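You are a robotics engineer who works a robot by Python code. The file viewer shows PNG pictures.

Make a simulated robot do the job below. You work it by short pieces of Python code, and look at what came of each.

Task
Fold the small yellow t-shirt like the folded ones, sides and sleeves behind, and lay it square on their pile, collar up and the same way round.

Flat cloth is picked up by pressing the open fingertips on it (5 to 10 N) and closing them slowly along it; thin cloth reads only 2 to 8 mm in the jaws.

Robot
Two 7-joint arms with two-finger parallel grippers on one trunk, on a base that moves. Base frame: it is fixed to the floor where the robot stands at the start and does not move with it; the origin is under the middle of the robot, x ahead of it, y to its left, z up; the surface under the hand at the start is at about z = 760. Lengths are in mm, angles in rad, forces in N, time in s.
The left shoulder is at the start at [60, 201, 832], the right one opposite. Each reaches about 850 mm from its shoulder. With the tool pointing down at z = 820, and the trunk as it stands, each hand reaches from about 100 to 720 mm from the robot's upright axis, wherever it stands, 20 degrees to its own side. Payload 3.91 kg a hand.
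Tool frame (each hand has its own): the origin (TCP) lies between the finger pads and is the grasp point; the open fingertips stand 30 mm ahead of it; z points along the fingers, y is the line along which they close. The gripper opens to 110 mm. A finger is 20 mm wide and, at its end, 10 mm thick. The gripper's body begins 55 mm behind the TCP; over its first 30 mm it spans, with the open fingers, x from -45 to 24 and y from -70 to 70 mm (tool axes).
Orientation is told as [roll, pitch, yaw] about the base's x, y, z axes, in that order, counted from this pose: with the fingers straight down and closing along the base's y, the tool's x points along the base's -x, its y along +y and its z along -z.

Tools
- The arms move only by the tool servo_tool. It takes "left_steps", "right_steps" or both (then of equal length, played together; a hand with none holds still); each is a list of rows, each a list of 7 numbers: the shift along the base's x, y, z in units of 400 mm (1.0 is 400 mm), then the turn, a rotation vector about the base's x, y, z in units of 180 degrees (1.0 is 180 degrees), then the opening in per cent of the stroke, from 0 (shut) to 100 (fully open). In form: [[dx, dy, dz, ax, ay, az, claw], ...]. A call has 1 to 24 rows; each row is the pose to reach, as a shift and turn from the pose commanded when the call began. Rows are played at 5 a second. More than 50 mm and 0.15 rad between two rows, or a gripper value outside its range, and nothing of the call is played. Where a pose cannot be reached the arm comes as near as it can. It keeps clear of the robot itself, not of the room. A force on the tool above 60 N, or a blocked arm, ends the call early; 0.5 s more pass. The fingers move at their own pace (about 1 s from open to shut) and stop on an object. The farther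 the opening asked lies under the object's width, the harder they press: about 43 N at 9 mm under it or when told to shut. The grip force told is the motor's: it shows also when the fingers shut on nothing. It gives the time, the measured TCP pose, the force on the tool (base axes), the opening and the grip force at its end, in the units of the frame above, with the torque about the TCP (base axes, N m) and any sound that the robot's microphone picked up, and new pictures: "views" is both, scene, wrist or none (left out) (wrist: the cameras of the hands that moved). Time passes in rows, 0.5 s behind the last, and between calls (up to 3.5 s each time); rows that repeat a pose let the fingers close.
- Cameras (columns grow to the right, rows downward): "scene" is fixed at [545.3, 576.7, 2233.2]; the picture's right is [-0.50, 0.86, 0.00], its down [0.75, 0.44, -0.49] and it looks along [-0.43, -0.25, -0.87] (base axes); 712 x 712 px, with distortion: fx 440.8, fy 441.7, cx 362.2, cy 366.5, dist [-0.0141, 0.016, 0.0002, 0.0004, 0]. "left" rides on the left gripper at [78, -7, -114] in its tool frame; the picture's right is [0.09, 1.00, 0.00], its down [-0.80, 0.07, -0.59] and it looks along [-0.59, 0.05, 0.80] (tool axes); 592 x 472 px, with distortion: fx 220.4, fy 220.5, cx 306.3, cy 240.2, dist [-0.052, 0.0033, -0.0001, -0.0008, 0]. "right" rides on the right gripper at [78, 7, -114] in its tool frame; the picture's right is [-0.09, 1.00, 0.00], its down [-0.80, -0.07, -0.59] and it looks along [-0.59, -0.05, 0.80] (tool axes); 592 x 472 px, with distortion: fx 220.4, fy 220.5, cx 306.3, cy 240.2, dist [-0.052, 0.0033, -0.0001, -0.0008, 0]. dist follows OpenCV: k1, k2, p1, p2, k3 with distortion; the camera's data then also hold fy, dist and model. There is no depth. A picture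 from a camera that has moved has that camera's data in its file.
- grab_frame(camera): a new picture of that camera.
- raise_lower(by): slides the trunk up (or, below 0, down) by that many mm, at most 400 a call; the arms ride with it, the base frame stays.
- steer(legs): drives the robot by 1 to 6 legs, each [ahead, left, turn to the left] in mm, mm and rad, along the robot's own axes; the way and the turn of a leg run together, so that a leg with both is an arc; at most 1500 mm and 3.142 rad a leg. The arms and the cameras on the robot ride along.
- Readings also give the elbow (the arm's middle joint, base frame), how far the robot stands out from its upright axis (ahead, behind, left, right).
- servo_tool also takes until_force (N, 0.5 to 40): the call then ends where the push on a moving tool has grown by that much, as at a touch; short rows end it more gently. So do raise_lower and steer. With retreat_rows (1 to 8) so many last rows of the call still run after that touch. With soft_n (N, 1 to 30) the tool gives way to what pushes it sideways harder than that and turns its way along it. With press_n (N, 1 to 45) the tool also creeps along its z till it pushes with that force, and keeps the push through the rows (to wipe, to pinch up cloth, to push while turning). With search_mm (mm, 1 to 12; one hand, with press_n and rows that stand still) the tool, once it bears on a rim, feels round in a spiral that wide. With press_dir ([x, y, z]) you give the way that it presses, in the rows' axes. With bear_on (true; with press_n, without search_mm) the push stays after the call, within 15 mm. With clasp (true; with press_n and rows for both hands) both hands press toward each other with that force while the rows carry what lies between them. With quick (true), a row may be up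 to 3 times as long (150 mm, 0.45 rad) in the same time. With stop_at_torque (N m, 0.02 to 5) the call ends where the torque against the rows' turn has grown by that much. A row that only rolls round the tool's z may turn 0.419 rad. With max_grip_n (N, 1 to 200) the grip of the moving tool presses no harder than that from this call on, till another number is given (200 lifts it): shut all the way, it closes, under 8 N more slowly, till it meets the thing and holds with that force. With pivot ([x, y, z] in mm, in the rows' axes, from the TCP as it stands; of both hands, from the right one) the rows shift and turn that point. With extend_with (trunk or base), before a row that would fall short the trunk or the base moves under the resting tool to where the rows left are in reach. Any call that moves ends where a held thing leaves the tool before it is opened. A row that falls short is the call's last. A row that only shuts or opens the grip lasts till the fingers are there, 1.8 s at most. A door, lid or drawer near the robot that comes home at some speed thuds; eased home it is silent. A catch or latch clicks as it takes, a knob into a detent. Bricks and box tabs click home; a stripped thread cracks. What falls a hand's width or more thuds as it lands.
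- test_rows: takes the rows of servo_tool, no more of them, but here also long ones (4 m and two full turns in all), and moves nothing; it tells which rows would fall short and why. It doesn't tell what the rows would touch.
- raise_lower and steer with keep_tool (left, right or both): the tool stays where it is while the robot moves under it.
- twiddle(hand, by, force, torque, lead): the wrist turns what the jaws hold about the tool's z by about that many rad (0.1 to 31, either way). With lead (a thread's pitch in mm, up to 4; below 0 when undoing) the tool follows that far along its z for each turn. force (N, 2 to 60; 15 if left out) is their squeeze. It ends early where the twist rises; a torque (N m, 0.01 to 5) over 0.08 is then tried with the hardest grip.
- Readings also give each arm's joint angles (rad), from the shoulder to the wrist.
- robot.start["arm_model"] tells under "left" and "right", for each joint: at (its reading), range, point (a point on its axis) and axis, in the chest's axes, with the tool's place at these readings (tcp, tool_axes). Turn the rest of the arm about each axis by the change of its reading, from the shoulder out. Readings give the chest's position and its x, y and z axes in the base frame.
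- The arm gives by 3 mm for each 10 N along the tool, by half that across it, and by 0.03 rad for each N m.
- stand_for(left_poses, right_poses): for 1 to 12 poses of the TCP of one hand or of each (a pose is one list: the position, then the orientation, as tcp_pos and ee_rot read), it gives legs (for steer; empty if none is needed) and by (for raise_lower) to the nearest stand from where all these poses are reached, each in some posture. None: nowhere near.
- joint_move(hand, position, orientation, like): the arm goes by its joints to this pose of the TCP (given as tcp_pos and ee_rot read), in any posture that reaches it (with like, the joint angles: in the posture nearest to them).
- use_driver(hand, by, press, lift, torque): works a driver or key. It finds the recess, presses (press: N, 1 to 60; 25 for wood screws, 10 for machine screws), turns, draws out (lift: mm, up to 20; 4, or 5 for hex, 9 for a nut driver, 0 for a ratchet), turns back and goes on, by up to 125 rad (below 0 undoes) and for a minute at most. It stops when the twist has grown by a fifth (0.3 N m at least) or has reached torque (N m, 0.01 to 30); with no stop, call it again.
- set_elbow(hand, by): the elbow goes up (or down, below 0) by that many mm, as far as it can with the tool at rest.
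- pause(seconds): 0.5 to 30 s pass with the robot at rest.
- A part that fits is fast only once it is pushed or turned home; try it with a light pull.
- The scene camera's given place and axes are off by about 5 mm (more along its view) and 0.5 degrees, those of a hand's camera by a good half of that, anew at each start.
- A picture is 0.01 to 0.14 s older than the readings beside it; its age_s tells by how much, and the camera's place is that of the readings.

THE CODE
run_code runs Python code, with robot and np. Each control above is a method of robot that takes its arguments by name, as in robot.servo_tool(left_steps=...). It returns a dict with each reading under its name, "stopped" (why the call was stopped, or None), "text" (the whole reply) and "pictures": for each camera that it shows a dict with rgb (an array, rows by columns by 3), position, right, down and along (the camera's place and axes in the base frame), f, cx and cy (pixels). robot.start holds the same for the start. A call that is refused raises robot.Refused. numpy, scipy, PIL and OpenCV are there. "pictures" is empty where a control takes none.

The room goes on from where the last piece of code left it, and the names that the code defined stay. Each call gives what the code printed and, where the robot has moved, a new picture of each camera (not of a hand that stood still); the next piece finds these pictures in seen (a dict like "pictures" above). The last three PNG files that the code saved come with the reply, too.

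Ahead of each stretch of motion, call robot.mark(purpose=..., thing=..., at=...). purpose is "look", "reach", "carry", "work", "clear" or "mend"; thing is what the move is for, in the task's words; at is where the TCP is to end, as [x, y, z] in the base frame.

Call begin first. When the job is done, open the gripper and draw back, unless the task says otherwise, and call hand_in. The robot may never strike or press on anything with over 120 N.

Request:
begin()

```text
The code runs in /workdir/runs/start0.
clock: 0.0
left_tcp_pos: [506.9, 187.9, 1016.0]
left_ee_rot: [0.0, 0.0, 0.0]
left_force: [0.0, 0.0, 0.0]
left_torque: [0.0, 0.0, 0.0]
left_grip_width: 110.0
left_grasp_force: 0.1
left_joint angles: [-0.333, 0.504, -0.03, 0.855, -0.335, 1.874, 0.22]
left_elbow: [214.0, 253.0, 1129.0]
right_tcp_pos: [400.9, -193.9, 1035.2]
right_ee_rot: [0.0, 0.0, 0.0]
right_force: [0.0, 0.0, 0.0]
right_torque: [0.0, 0.0, 0.0]
right_grip_width: 110.0
right_grasp_force: 0.1
right_joint angles: [-0.293, 0.185, 0.148, 1.23, -0.36, 1.864, 0.358]
right_elbow: [119.0, -299.0, 1151.0]
trunk travel left (down, up): [-276.0, 314.0]
robot x, y, heading: [-1.6, 1.9, -0.003]
stands out: [550.0, 290.0, 320.0, 370.0]
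chest position: [1.5, -0.1, 832.1]
chest axes: [[1.0, 0.0, -0.0018], [0.0, 1.0, 0.0001], [0.0018, -0.0001, 1.0]]
at 0 s; pictures: scene, right, left
```

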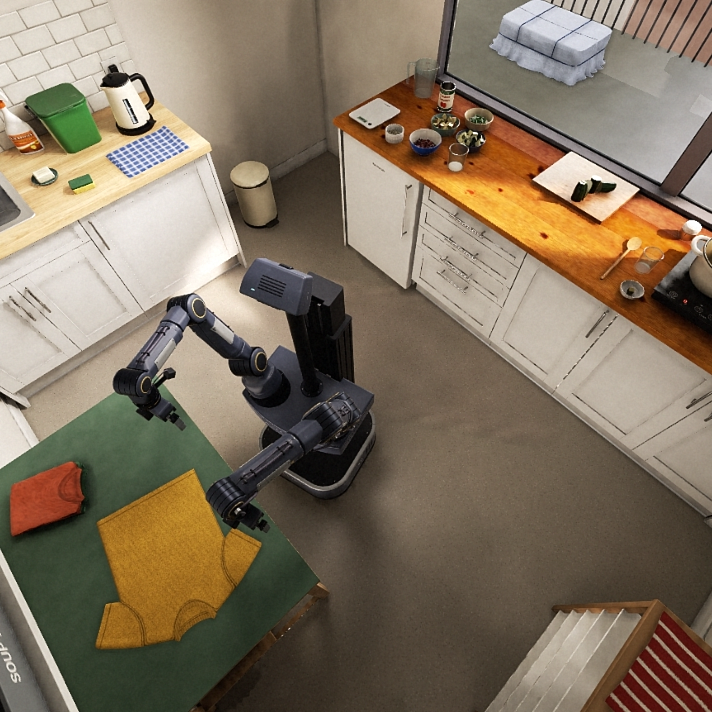

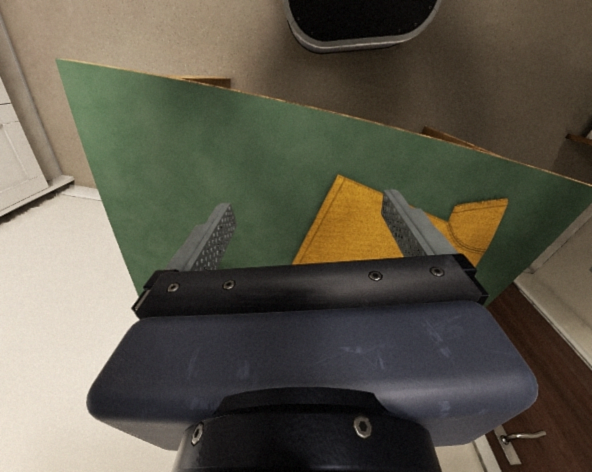

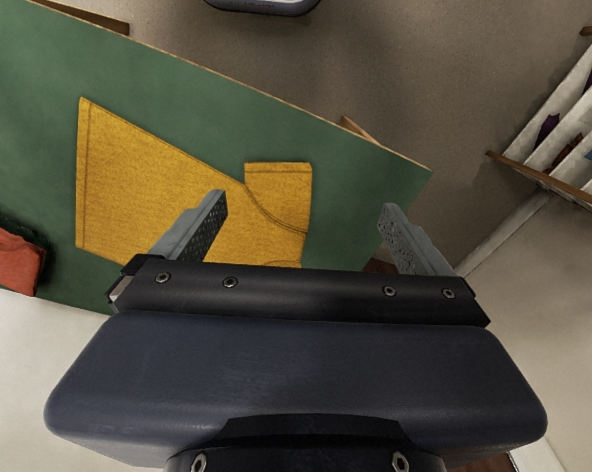

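```python
import cv2, numpy as np
from PIL import Image
print(robot.start.keys())
P=robot.start['pictures']
for k,v in P.items():
    print(k,{a:(b if a!='rgb' else b.shape) for a,b in v.items()})
print(robot.start['arm_model'])
im=P['scene']['rgb']
Image.fromarray(im[380:712,0:340]).resize((1360,1328),Image.LANCZOS).save('a.png')
Image.fromarray(im[440:560,0:120]).resize((1080,1080),Image.BICUBIC).save('b.png')
```

```text
dict_keys(['stopped', 'text', 'clock', 'left_tcp_pos', 'left_ee_rot', 'left_force', 'left_torque', 'left_grip_width', 'left_grasp_force', 'left_joint angles', 'left_elbow', 'right_tcp_pos', 'right_ee_rot', 'right_force', 'right_torque', 'right_grip_width', 'right_grasp_force', 'right_joint angles', 'right_elbow', 'trunk travel left (down, up)', 'robot x, y, heading', 'stands out', 'chest position', 'chest axes', 'pictures', 'arm_model'])
scene {'position': array([ 545.3,  576.7, 2233.2]), 'right': array([-0.5041,  0.8636,  0.    ]), 'down': array([ 0.751 ,  0.4384, -0.4937]), 'along': array([-0.4264, -0.2489, -0.8696]), 'f': 440.8, 'cx': 362.2, 'cy': 366.5, 'fy': 441.7, 'dist': array([-0.0141,  0.016 ,  0.0002,  0.0004,  0.    ]), 'model': 'radial', 'age_s': 0.045, 'rgb': (712, 712, 3)}
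right {'position': array([ 323.4, -186.5, 1148.9]), 'right': array([ 0.0868,  0.9962, -0.0014]), 'down': array([ 0.8014, -0.0689,  0.5943]), 'along': array([ 0.5919, -0.0526, -0.8043]), 'f': 220.4, 'cx': 306.3, 'cy': 240.2, 'fy': 220.5, 'dist': array([-0.052 ,  0.0033, -0.0001, -0.0008,  0.    ]), 'model': 'radial', 'age_s': 0.041, 'rgb': (472, 592, 3)}
left {'position': array([ 428.6,  181.8, 1129.4]), 'right': array([-8.860e-02,  9.961e-01, -4.000e-04]), 'down': array([0.8009, 0.0715, 0.5946]), 'along': array([ 0.5922,  0.0523, -0.8041]), 'f': 220.4, 'cx': 306.3, 'cy': 240.2, 'fy': 220.5, 'dist': array([-0.052 ,  0.0033, -0.0001, -0.0008,  0.    ]), 'model': 'radial', 'age_s': 0.038, 'rgb': (472, 592, 3)}
{'left': {'at': [-0.33283, 0.50423, -0.03019, 0.85504, -0.33493, 1.87379, 0.21956], 'range': [[-2.25147, 2.25147], [-1.46608, 2.05949], [-2.56563, 2.56563], [0.03491, 2.6529], [-2.86234, 2.86234], [-2.00713, 2.00713], [-3.00197, 3.00197]], 'point': [[58.8, 146.3, -150.9], [58.5, 201.5, 0.3], [104.7, 216.9, 89.3], [212.4, 252.9, 296.9], [305.3, 232.1, 326.9], [502.7, 188.1, 390.8], [502.9, 188.1, 320.8]], 'axis': [[-0.0016, 0.343, 0.9394], [0.3274, 0.8878, -0.3236], [-0.4551, -0.152, -0.8774], [0.3022, 0.9005, -0.3128], [-0.9307, 0.2077, -0.3012], [0.2176, 0.976, 0.0007], [-0.003, -0.0001, 1.0]], 'slides': [False, False, False, False, False, False, False], 'tcp': [503.3, 188.1, 185.8], 'tool_axes': [[-1.0, -0.0002, -0.003], [-0.0002, 1.0, 0.0001], [0.003, 0.0001, -1.0]]}, 'right': {'at': [-0.29269, 0.18448, 0.148, 1.23028, -0.35954, 1.86454, 0.35762], 'range': [[-2.25147, 2.25147], [-1.46608, 2.05949], [-2.56563, 2.56563], [0.03491, 2.6529], [-2.86234, 2.86234], [-2.00713, 2.00713], [-3.00197, 3.00197]], 'point': [[58.8, -146.2, -150.8], [58.5, -201.3, 0.3], [76.2, -230.5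, 95.9], [117.4, -298.4, 318.7], [206.8, -264.9, 347.8], [396.8, -193.6, 409.7], [396.9, -193.6, 339.7]], 'axis': [[0.0016, 0.3428, -0.9394], [-0.2891, 0.8995, 0.3277], [0.174, -0.2873, 0.9419], [-0.4248, 0.8411, 0.335], [0.8955, 0.3361, 0.2917], [-0.3509, 0.9364, -0.0018], [0.0027, -0.0009, -1.0]], 'slides': [False, False, False, False, False, False, False], 'tcp': [397.3, -193.7, 204.7], 'tool_axes': [[-1.0, -0.0008, -0.0027], [-0.0008, 1.0, -0.0009], [0.0027, -0.0009, -1.0]]}}
at 0 s; pictures: a.png, b.png
```

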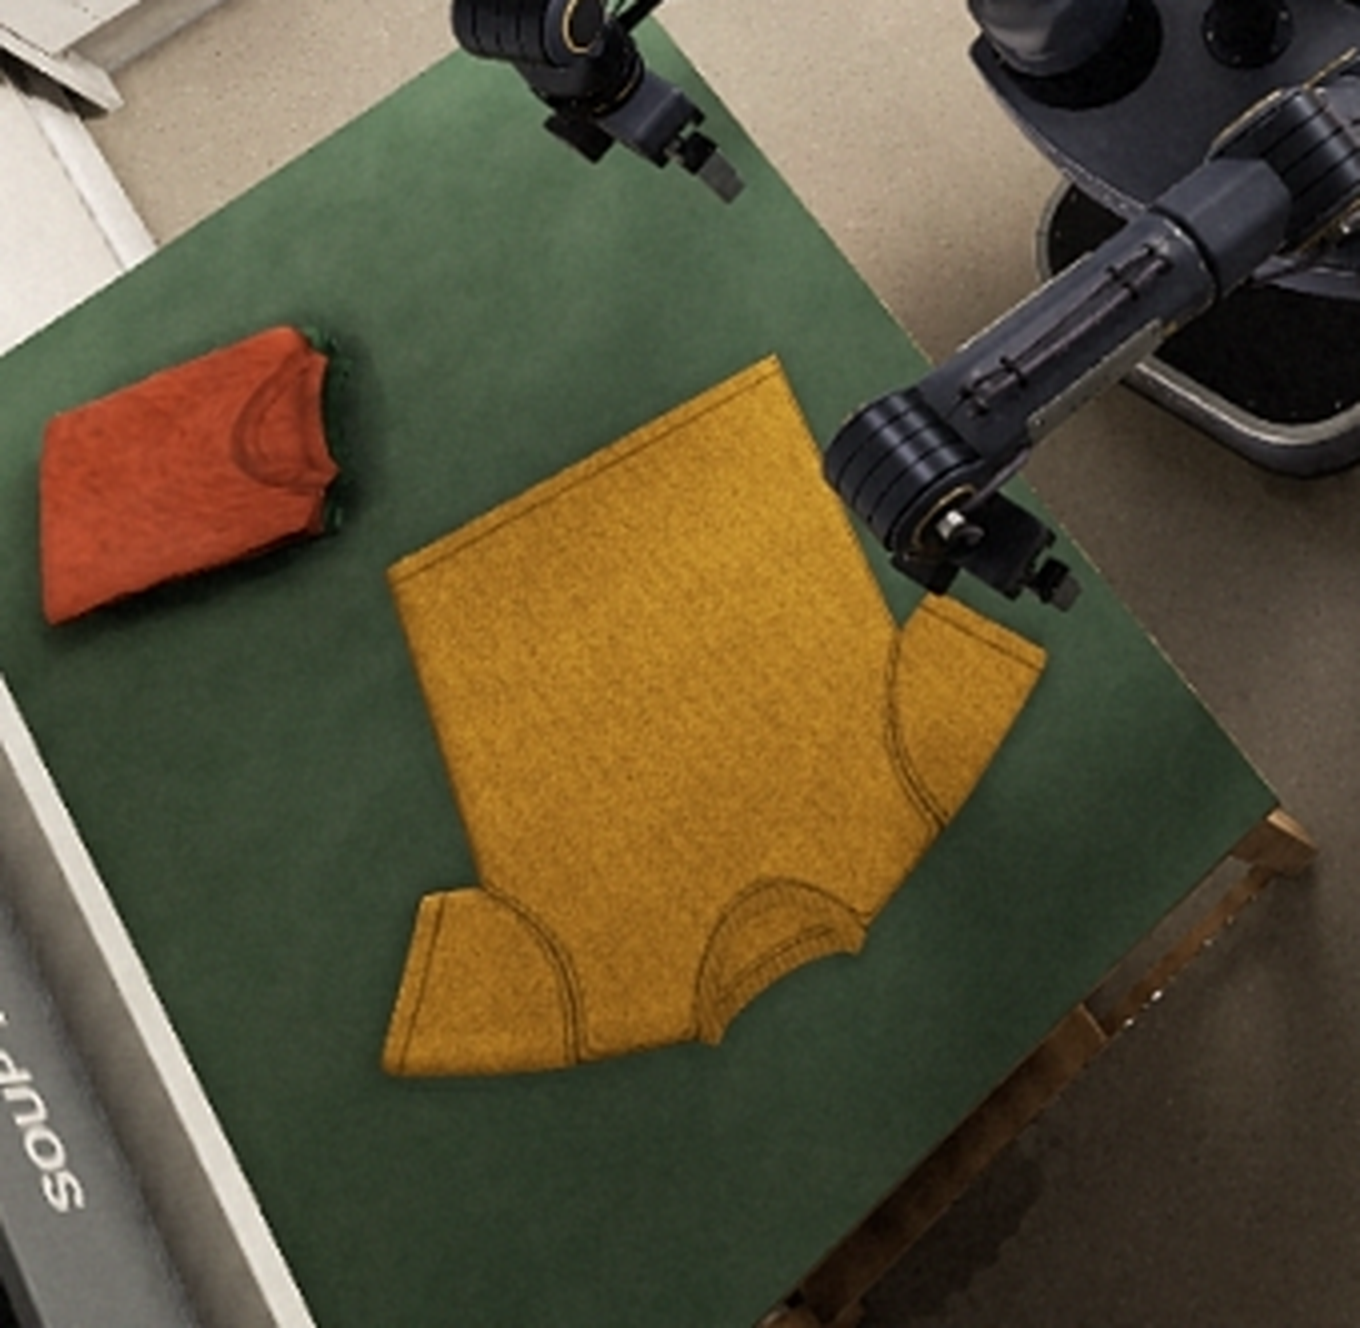

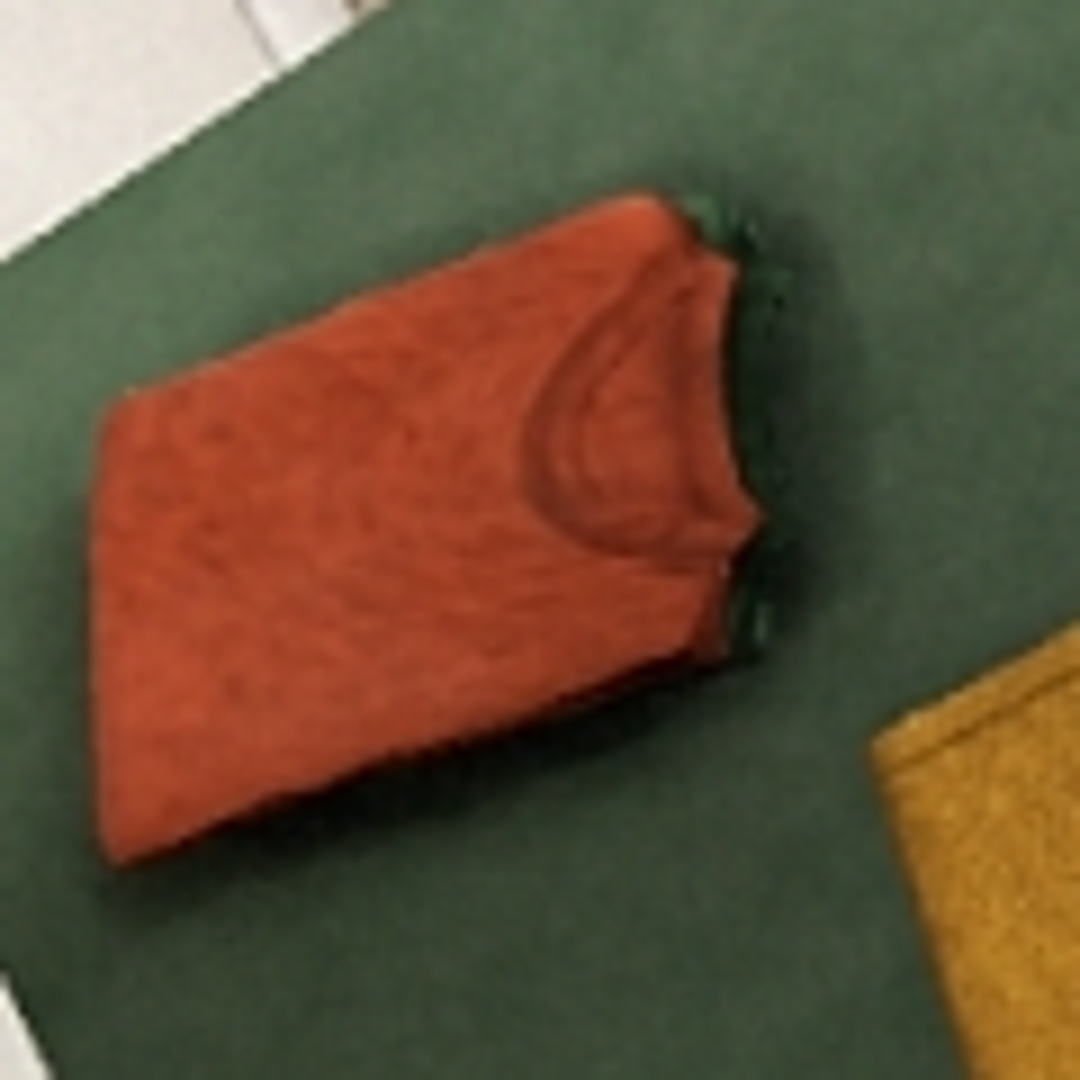

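```python
def proj(c,X):
    X=np.asarray(X,float); d=X-c['position']
    z=d@c['along']; x=d@c['right']/z; y=d@c['down']/z
    k1,k2,p1,p2,k3=c['dist']; r2=x*x+y*y
    s=1+k1*r2+k2*r2**2+k3*r2**3
    xd=x*s+2*p1*x*y+p2*(r2+2*x*x); yd=y*s+p1*(r2+2*y*y)+2*p2*x*y
    u=c['f']*xd+c['cx']; v=c['fy']*yd+c['cy']
    bad=(z<=0)|(r2>6)
    return np.stack([np.where(bad,-1e4,u),np.where(bad,-1e4,v)],-1)
def ray(c,u,v):
    K=np.array([[c['f'],0,c['cx']],[0,c['fy'],c['cy']],[0,0,1]])
    p=cv2.undistortPointsIter(np.array([[[u,v]]],float),K,np.array(c['dist']),None,None,(3,100,1e-9))[0,0]
    d=c['along']+p[0]*c['right']+p[1]*c['down']
    return d/np.linalg.norm(d)
def hit(c,u,v,z=760):
    d=ray(c,u,v); return c['position']+d*(z-c['position'][2])/d[2]
def top(c,z=760,xr=(200,1150),yr=(-600,650),s=1.0,grid=True,gs=100):
    # picture: up=+x, left=+y
    xs=np.arange(xr[1],xr[0],-1/s); ys=np.arange(yr[1],yr[0],-1/s)
    Y,X=np.meshgrid(ys,xs); uv=proj(c,np.stack([X,Y,np.full_like(X,z)],-1)).astype(np.float32)
    o=cv2.remap(np.ascontiguousarray(c['rgb']),uv[...,0],uv[...,1],cv2.INTER_CUBIC)
    if grid:
        g=o.copy()
        for x in range(int(np.ceil(xr[0]/gs))*gs,xr[1],gs):
            r=int(round((xr[1]-x)*s)); cv2.line(g,(0,r),(o.shape[1],r),(255,255,255),1); cv2.putText(o,str(x),(2,r-2),0,0.45,(255,255,255),1);cv2.putText(g,str(x),(2,r-2),0,0.45,(255,255,255),1)
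        for y in range(int(np.ceil(yr[0]/gs))*gs,yr[1],gs):
            r=int(round((yr[1]-y)*s)); cv2.line(g,(r,0),(r,o.shape[0]),(255,255,255),1); cv2.putText(o,str(y),(r+2,14),0,0.45,(255,255,255),1);cv2.putText(g,str(y),(r+2,14),0,0.45,(255,255,255),1)
        o=cv2.addWeighted(o,0.75,g,0.25,0)
    return o
for k in P: Image.fromarray(top(P[k])).save(k+'_top.png')
```

```text
at 0 s; pictures: scene_top.png, right_top.png, left_top.png
```

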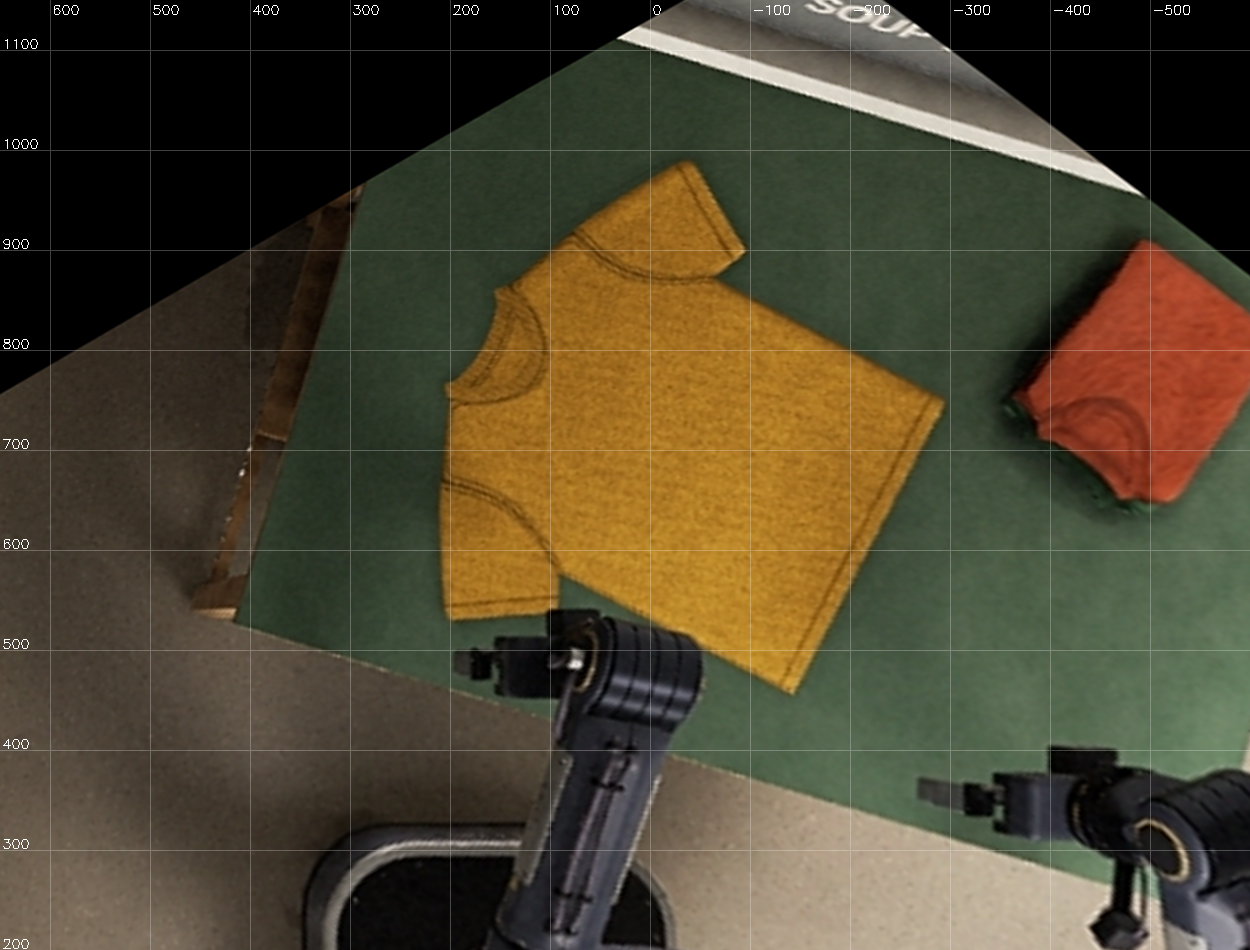

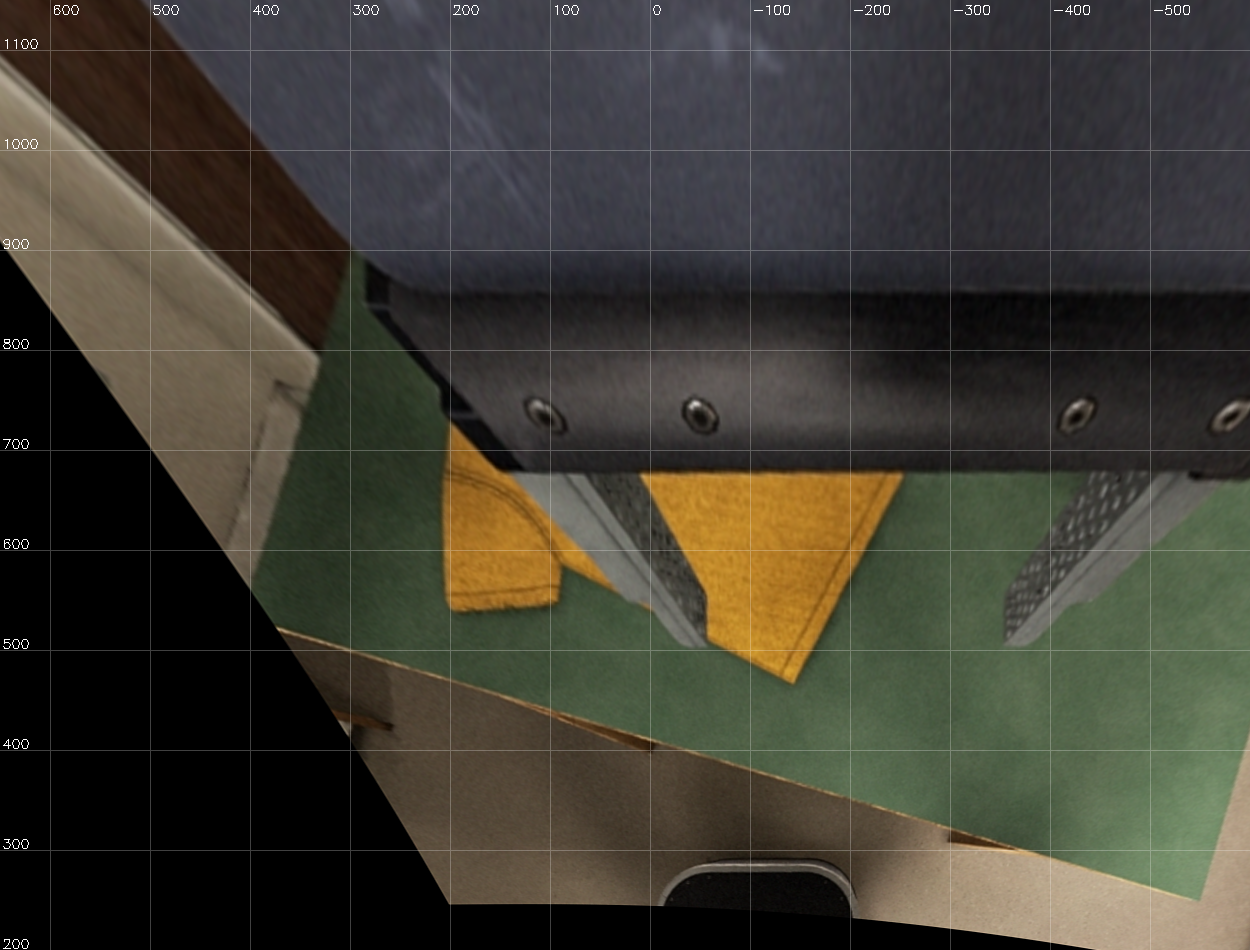

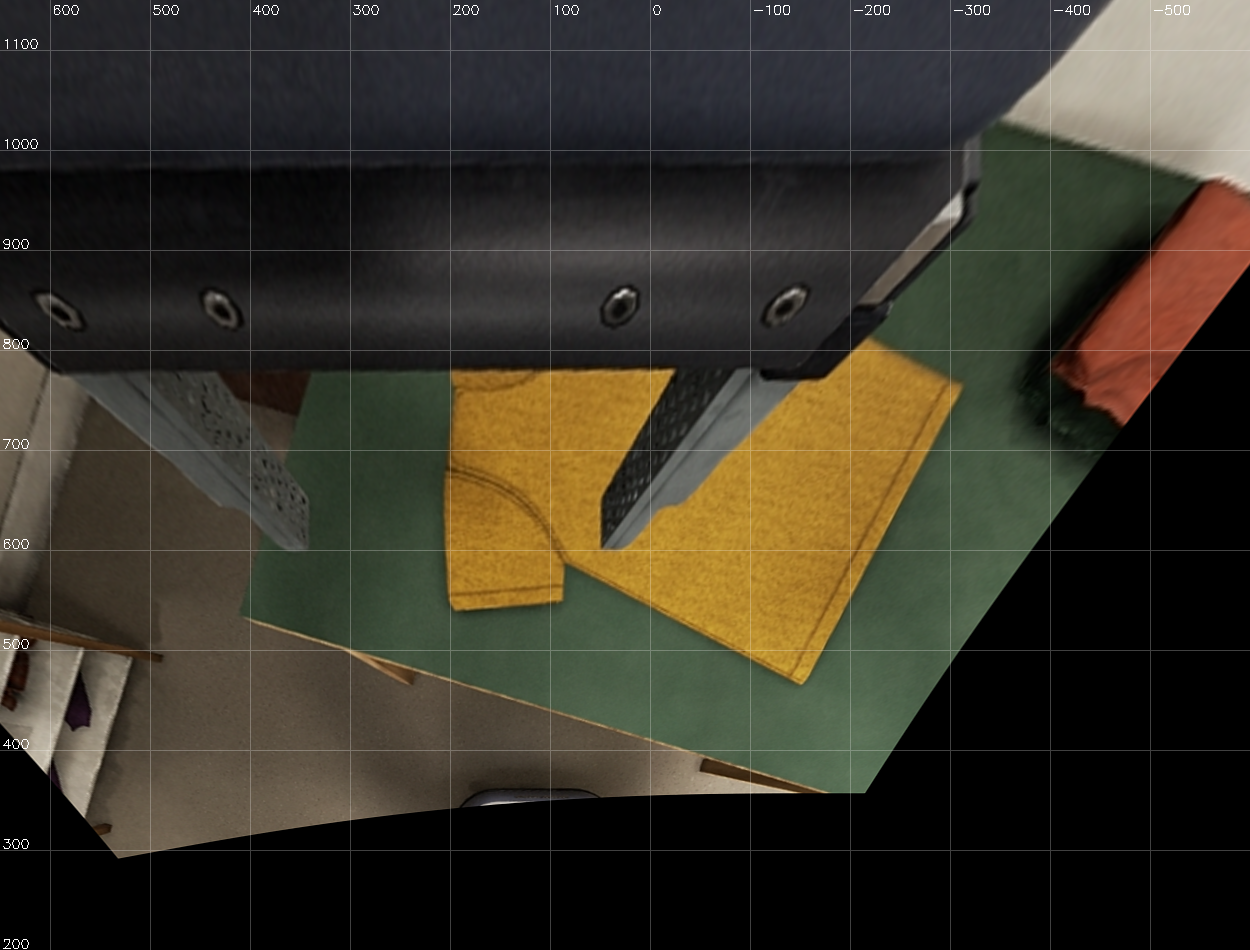

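```python
def tri(obs):
    A=np.zeros((3,3)); b=np.zeros(3)
    for c,u,v in obs:
        d=ray(c,u,v); M=np.eye(3)-np.outer(d,d); A+=M; b+=M@c['position']
    X=np.linalg.solve(A,b)
    return X,[np.round(proj(c,X)-[u,v],1) for c,u,v in obs]
def crop(c,u0,v0,u1,v1,s,name,gam=1.0):
    a=c['rgb'][v0:v1,u0:u1].astype(float)/255
    a=(a**gam*255).astype(np.uint8)
    Image.fromarray(a).resize(((u1-u0)*s,(v1-v0)*s),Image.BICUBIC).save(name)
Image.fromarray(top(P['scene'],760,(100,1250),(-850,550),0.9)).save('a.png')
crop(P['left'],0,190,100,320,8,'b.png',0.6)
crop(P['scene'],0,440,120,560,9,'c.png',0.55)
```

```text
at 0 s; pictures: a.png, b.png, c.png
```

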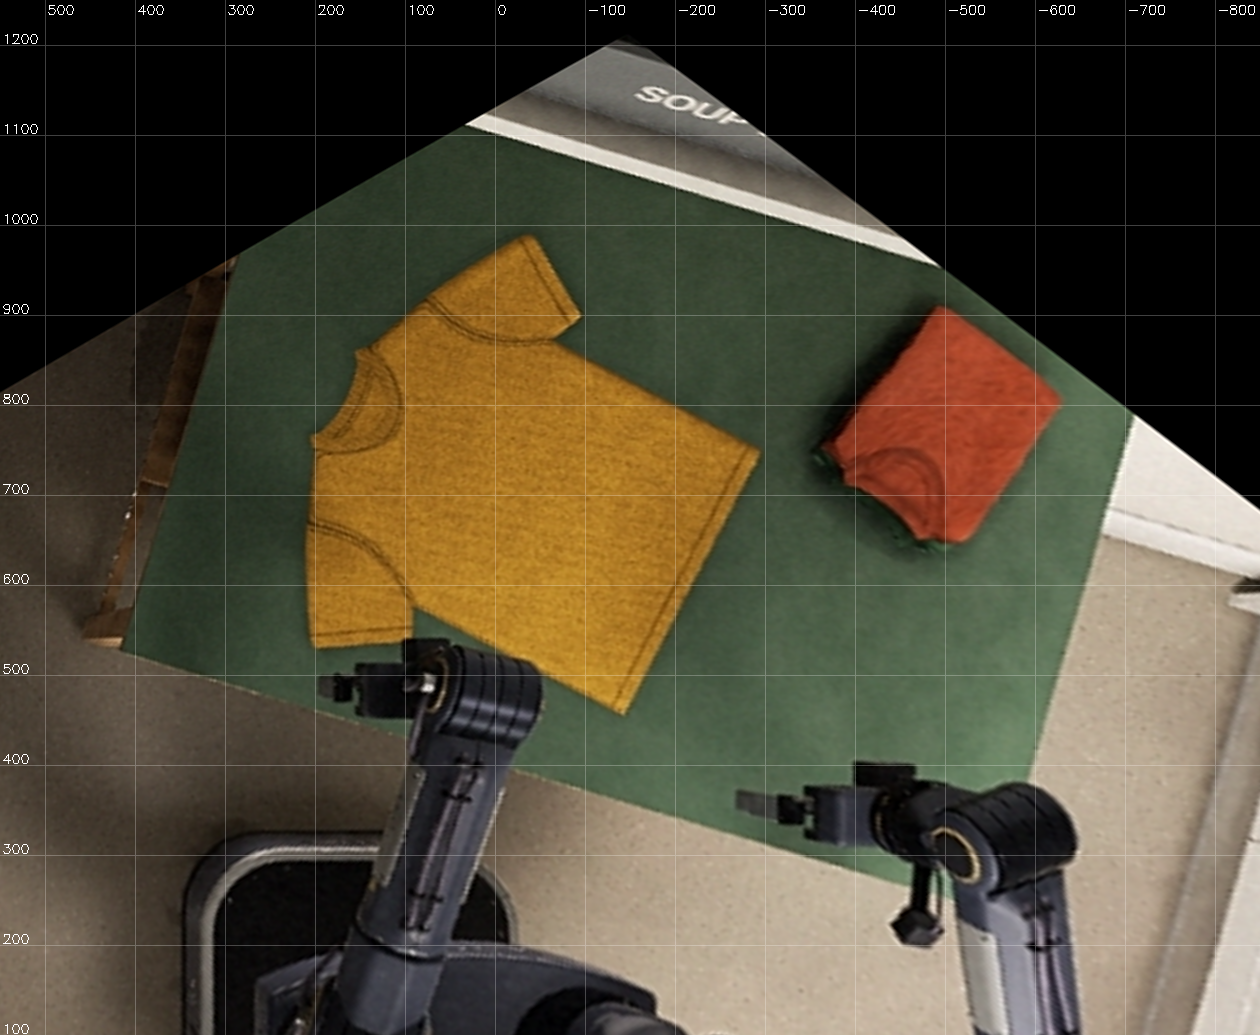

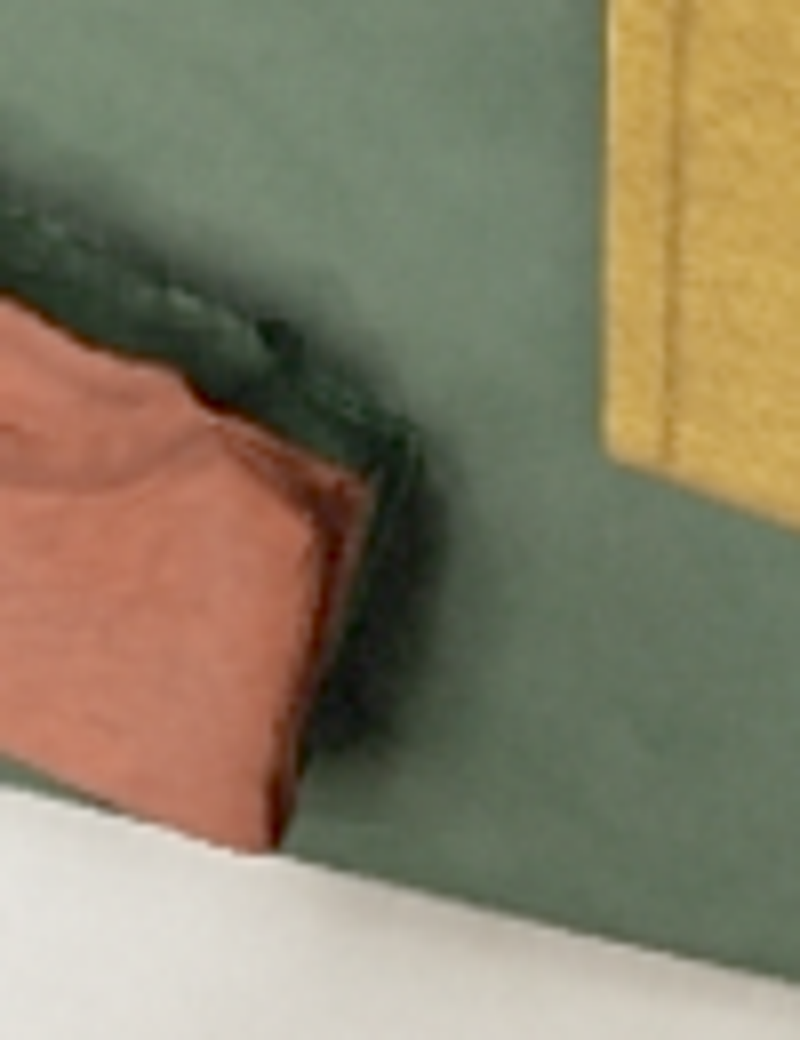

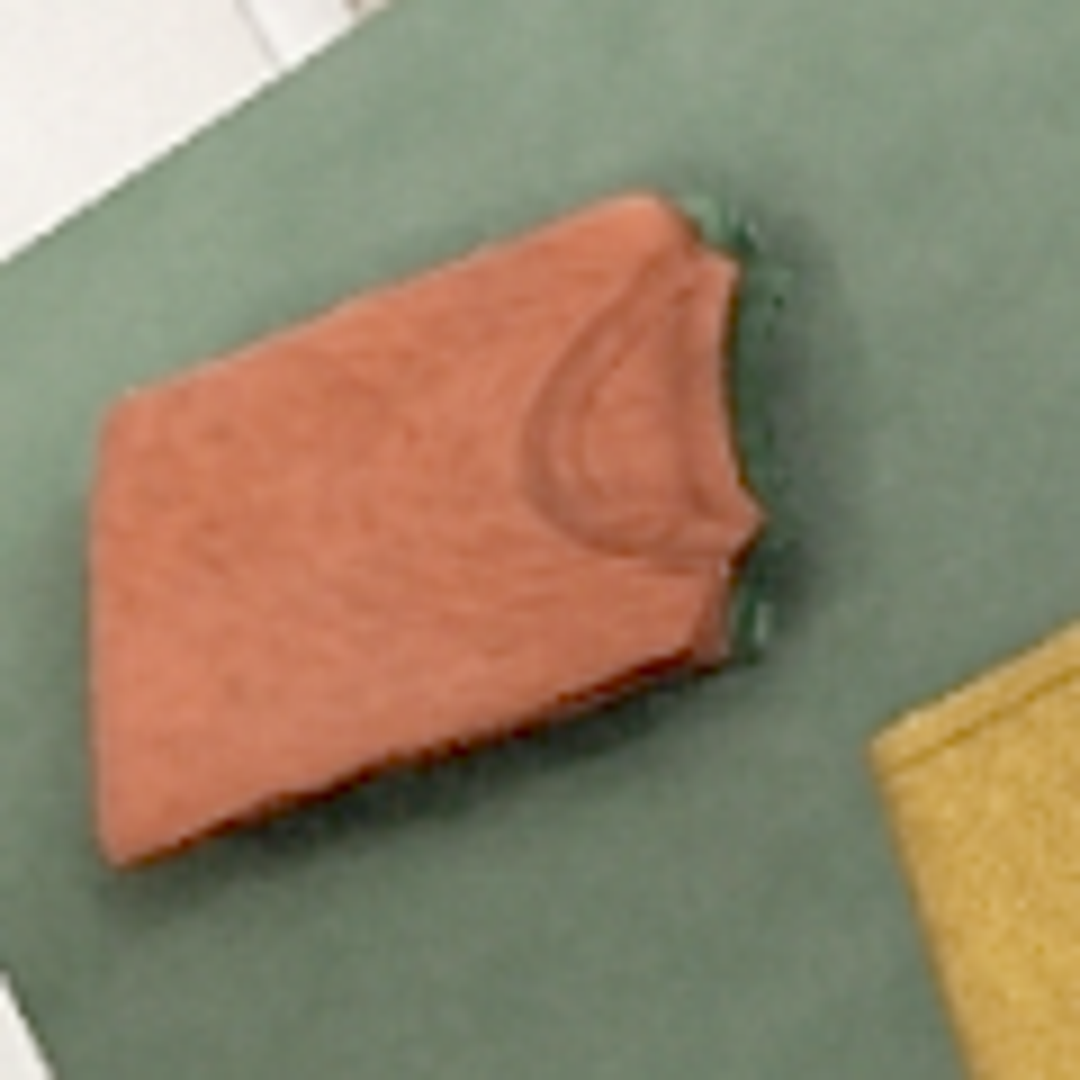

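```python
S,L,R=P['scene'],P['left'],P['right']
def s4(x,y): return (x/4-0.5+0.125*0,380+y/4-0.5)
def s9(x,y): return (x/9-0.5,440+y/9-0.5)
def l8(x,y): return (x/8-0.5,190+y/8-0.5)
def fromtop(c,px,py): return proj(c,[1150-py,650-px,760])
print('hem near',tri([(S,*fromtop(S,795,695)),(L,*fromtop(L,803,685)),(R,*fromtop(R,795,684))]))
print('hem far',tri([(S,*fromtop(S,945,402)),(L,*fromtop(L,963,384))]))
print('sleeve top',tri([(S,*fromtop(S,447,620)),(L,*fromtop(L,451,611)),(R,*fromtop(R,449,611))]))
print('armpit',tri([(S,*fromtop(S,560,574)),(L,*fromtop(L,566,562)),(R,*fromtop(R,563,565))]))
print('LR hem near',tri([(L,*fromtop(L,803,685)),(R,*fromtop(R,795,684))]))
print('LR sleeve',tri([(L,*fromtop(L,451,611)),(R,*fromtop(R,449,611))]))
print('pile collar tip',tri([(S,*s9(765,518)),(L,*l8(180,372))]))
print('pile collar root',tri([(S,*s9(722,568)),(L,*l8(215,428))]))
print('pile shoulder',tri([(S,*s9(690,640)),(L,*l8(312,518))]))
print('pile hem corner',tri([(S,*s9(725,655)),(L,*l8(375,480))]))
print('pile fold corner',tri([(S,*s9(112,865)),(L,*l8(262,852))]))
for z in (800,815):
    print(z,[np.round(hit(S,*s9(*p),z)) for p in [(112,865),(105,405),(655,192),(690,640),(765,518),(738,265),(525,450)]])
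for n,p in dict(hemN=(795,695),hemF=(945,402),slNt=(447,620),slNb=(558,612),apN=(560,574),shN=(442,482),nkN=(451,405),cN=(445,383),cF=(496,290),nkF=(513,285),shF=(577,233),slFt=(688,160),slFb=(746,252),apF=(718,279)).items():
    print(n,1150-p[1],650-p[0])
```

```text
hem near (array([ 460.61298781, -143.61973188,  769.38034277]), [array([-1.7,  0.8]), array([-0.5, -2.7]), array([ 1.3, -1.2])])
hem far (array([ 744.5703867 , -281.30098921,  783.47934514]), [array([ 0. , -0.1]), array([0.1, 0. ])])
sleeve top (array([535.30244011, 200.36032645, 762.16242008]), [array([-1.8,  1. ]), array([ 1.1, -1.8]), array([ 1.3, -1.2])])
armpit (array([581.31274205,  87.04760641, 764.07726009]), [array([-2.2,  0.8]), array([ 0.9, -2.6]), array([ 1.5, -0.5])])
LR hem near (array([ 463.74711084, -145.88703215,  767.53524748]), [array([ 0. , -0.4]), array([-0. ,  0.3])])
LR sleeve (array([538.12233315, 198.93243983, 762.05892041]), [array([ 0. , -0.2]), array([-0.1,  0.1])])
pile collar tip (array([ 707.18119396, -358.00314369,  804.99925704]), [array([0., 0.]), array([-0.1, -0.1])])
pile collar root (array([ 725.91328431, -359.14324437,  804.73490349]), [array([ 0. , -0.5]), array([0.9, 0.3])])
pile shoulder (array([ 749.46044716, -345.33358304,  809.2647997 ]), [array([0. , 0.1]), array([-0.2, -0.1])])
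pile hem corner (array([ 748.69353229, -340.7608855 ,  794.26848058]), [array([ 0. , -0.1]), array([0.1, 0. ])])
pile fold corner (array([ 897.88919548, -458.63386059,  808.8155151 ]), [array([-0. , -0.6]), array([0.9, 0.2])])
800 [array([ 901., -463.,  800.]), array([ 799., -598.,  800.]), array([ 644., -489.,  800.]), array([ 751., -352.,  800.]), array([ 708., -361.,  800.]), array([ 648., -441.,  800.]), array([ 734., -455.,  800.])]
815 [array([ 897., -453.,  815.]), array([ 796., -586.,  815.]), array([ 643., -478.,  815.]), array([ 748., -342.,  815.]), array([ 706., -352.,  815.]), array([ 647., -430.,  815.]), array([ 732., -444.,  815.])]
hemN 455 -145
hemF 748 -295
slNt 530 203
slNb 538 92
apN 576 90
shN 668 208
nkN 745 199
cN 767 205
cF 860 154
nkF 865 137
shF 917 73
slFt 990 -38
slFb 898 -96
apF 871 -68
at 0 s; pictures: none, as the robot has not moved
```

```python
crop(S,200,240,420,520,5,'a.png',0.6)
crop(R,0,0,592,240,2,'b.png',0.6)
crop(L,0,0,592,240,2,'c.png',0.6)
# base front edge by two wrist cams
for z in (0,100,200,250,300):
    print(z,np.round(hit(R,360,49,z)),np.round(hit(R,320,52,z)),np.round(hit(L,270,13,z)),np.round(hit(S,325,497,z)),np.round(hit(S,270,462,z)))
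print('table corners',hit(R,56,58,762),hit(L,432,170,762),hit(S,320,582,762))
```

```text
0 [227.  40.   0.] [ 225. -123.    0.] [220.  27.   0.] [190. 154.   0.] [ 183. -189.    0.]
100 [236.  20. 100.] [ 233. -128.  100.] [238.  41. 100.] [206. 173. 100.] [ 200. -155.  100.]
200 [244.   0. 200.] [ 242. -134.  200.] [257.  55. 200.] [222. 192. 200.] [ 216. -121.  200.]
250 [248. -10. 250.] [ 246. -137.  250.] [266.  61. 250.] [230. 201. 250.] [ 224. -103.  250.]
300 [252. -19. 300.] [ 251. -140.  300.] [275.  68. 300.] [238. 211. 300.] [232. -86. 300.]
table corners [ 249.41699364 -544.88574362  762.        ] [531.4194026  406.74193796 762.        ] [531.0948233  421.13562083 762.        ]
at 0 s; pictures: a.png, b.png, c.png
```

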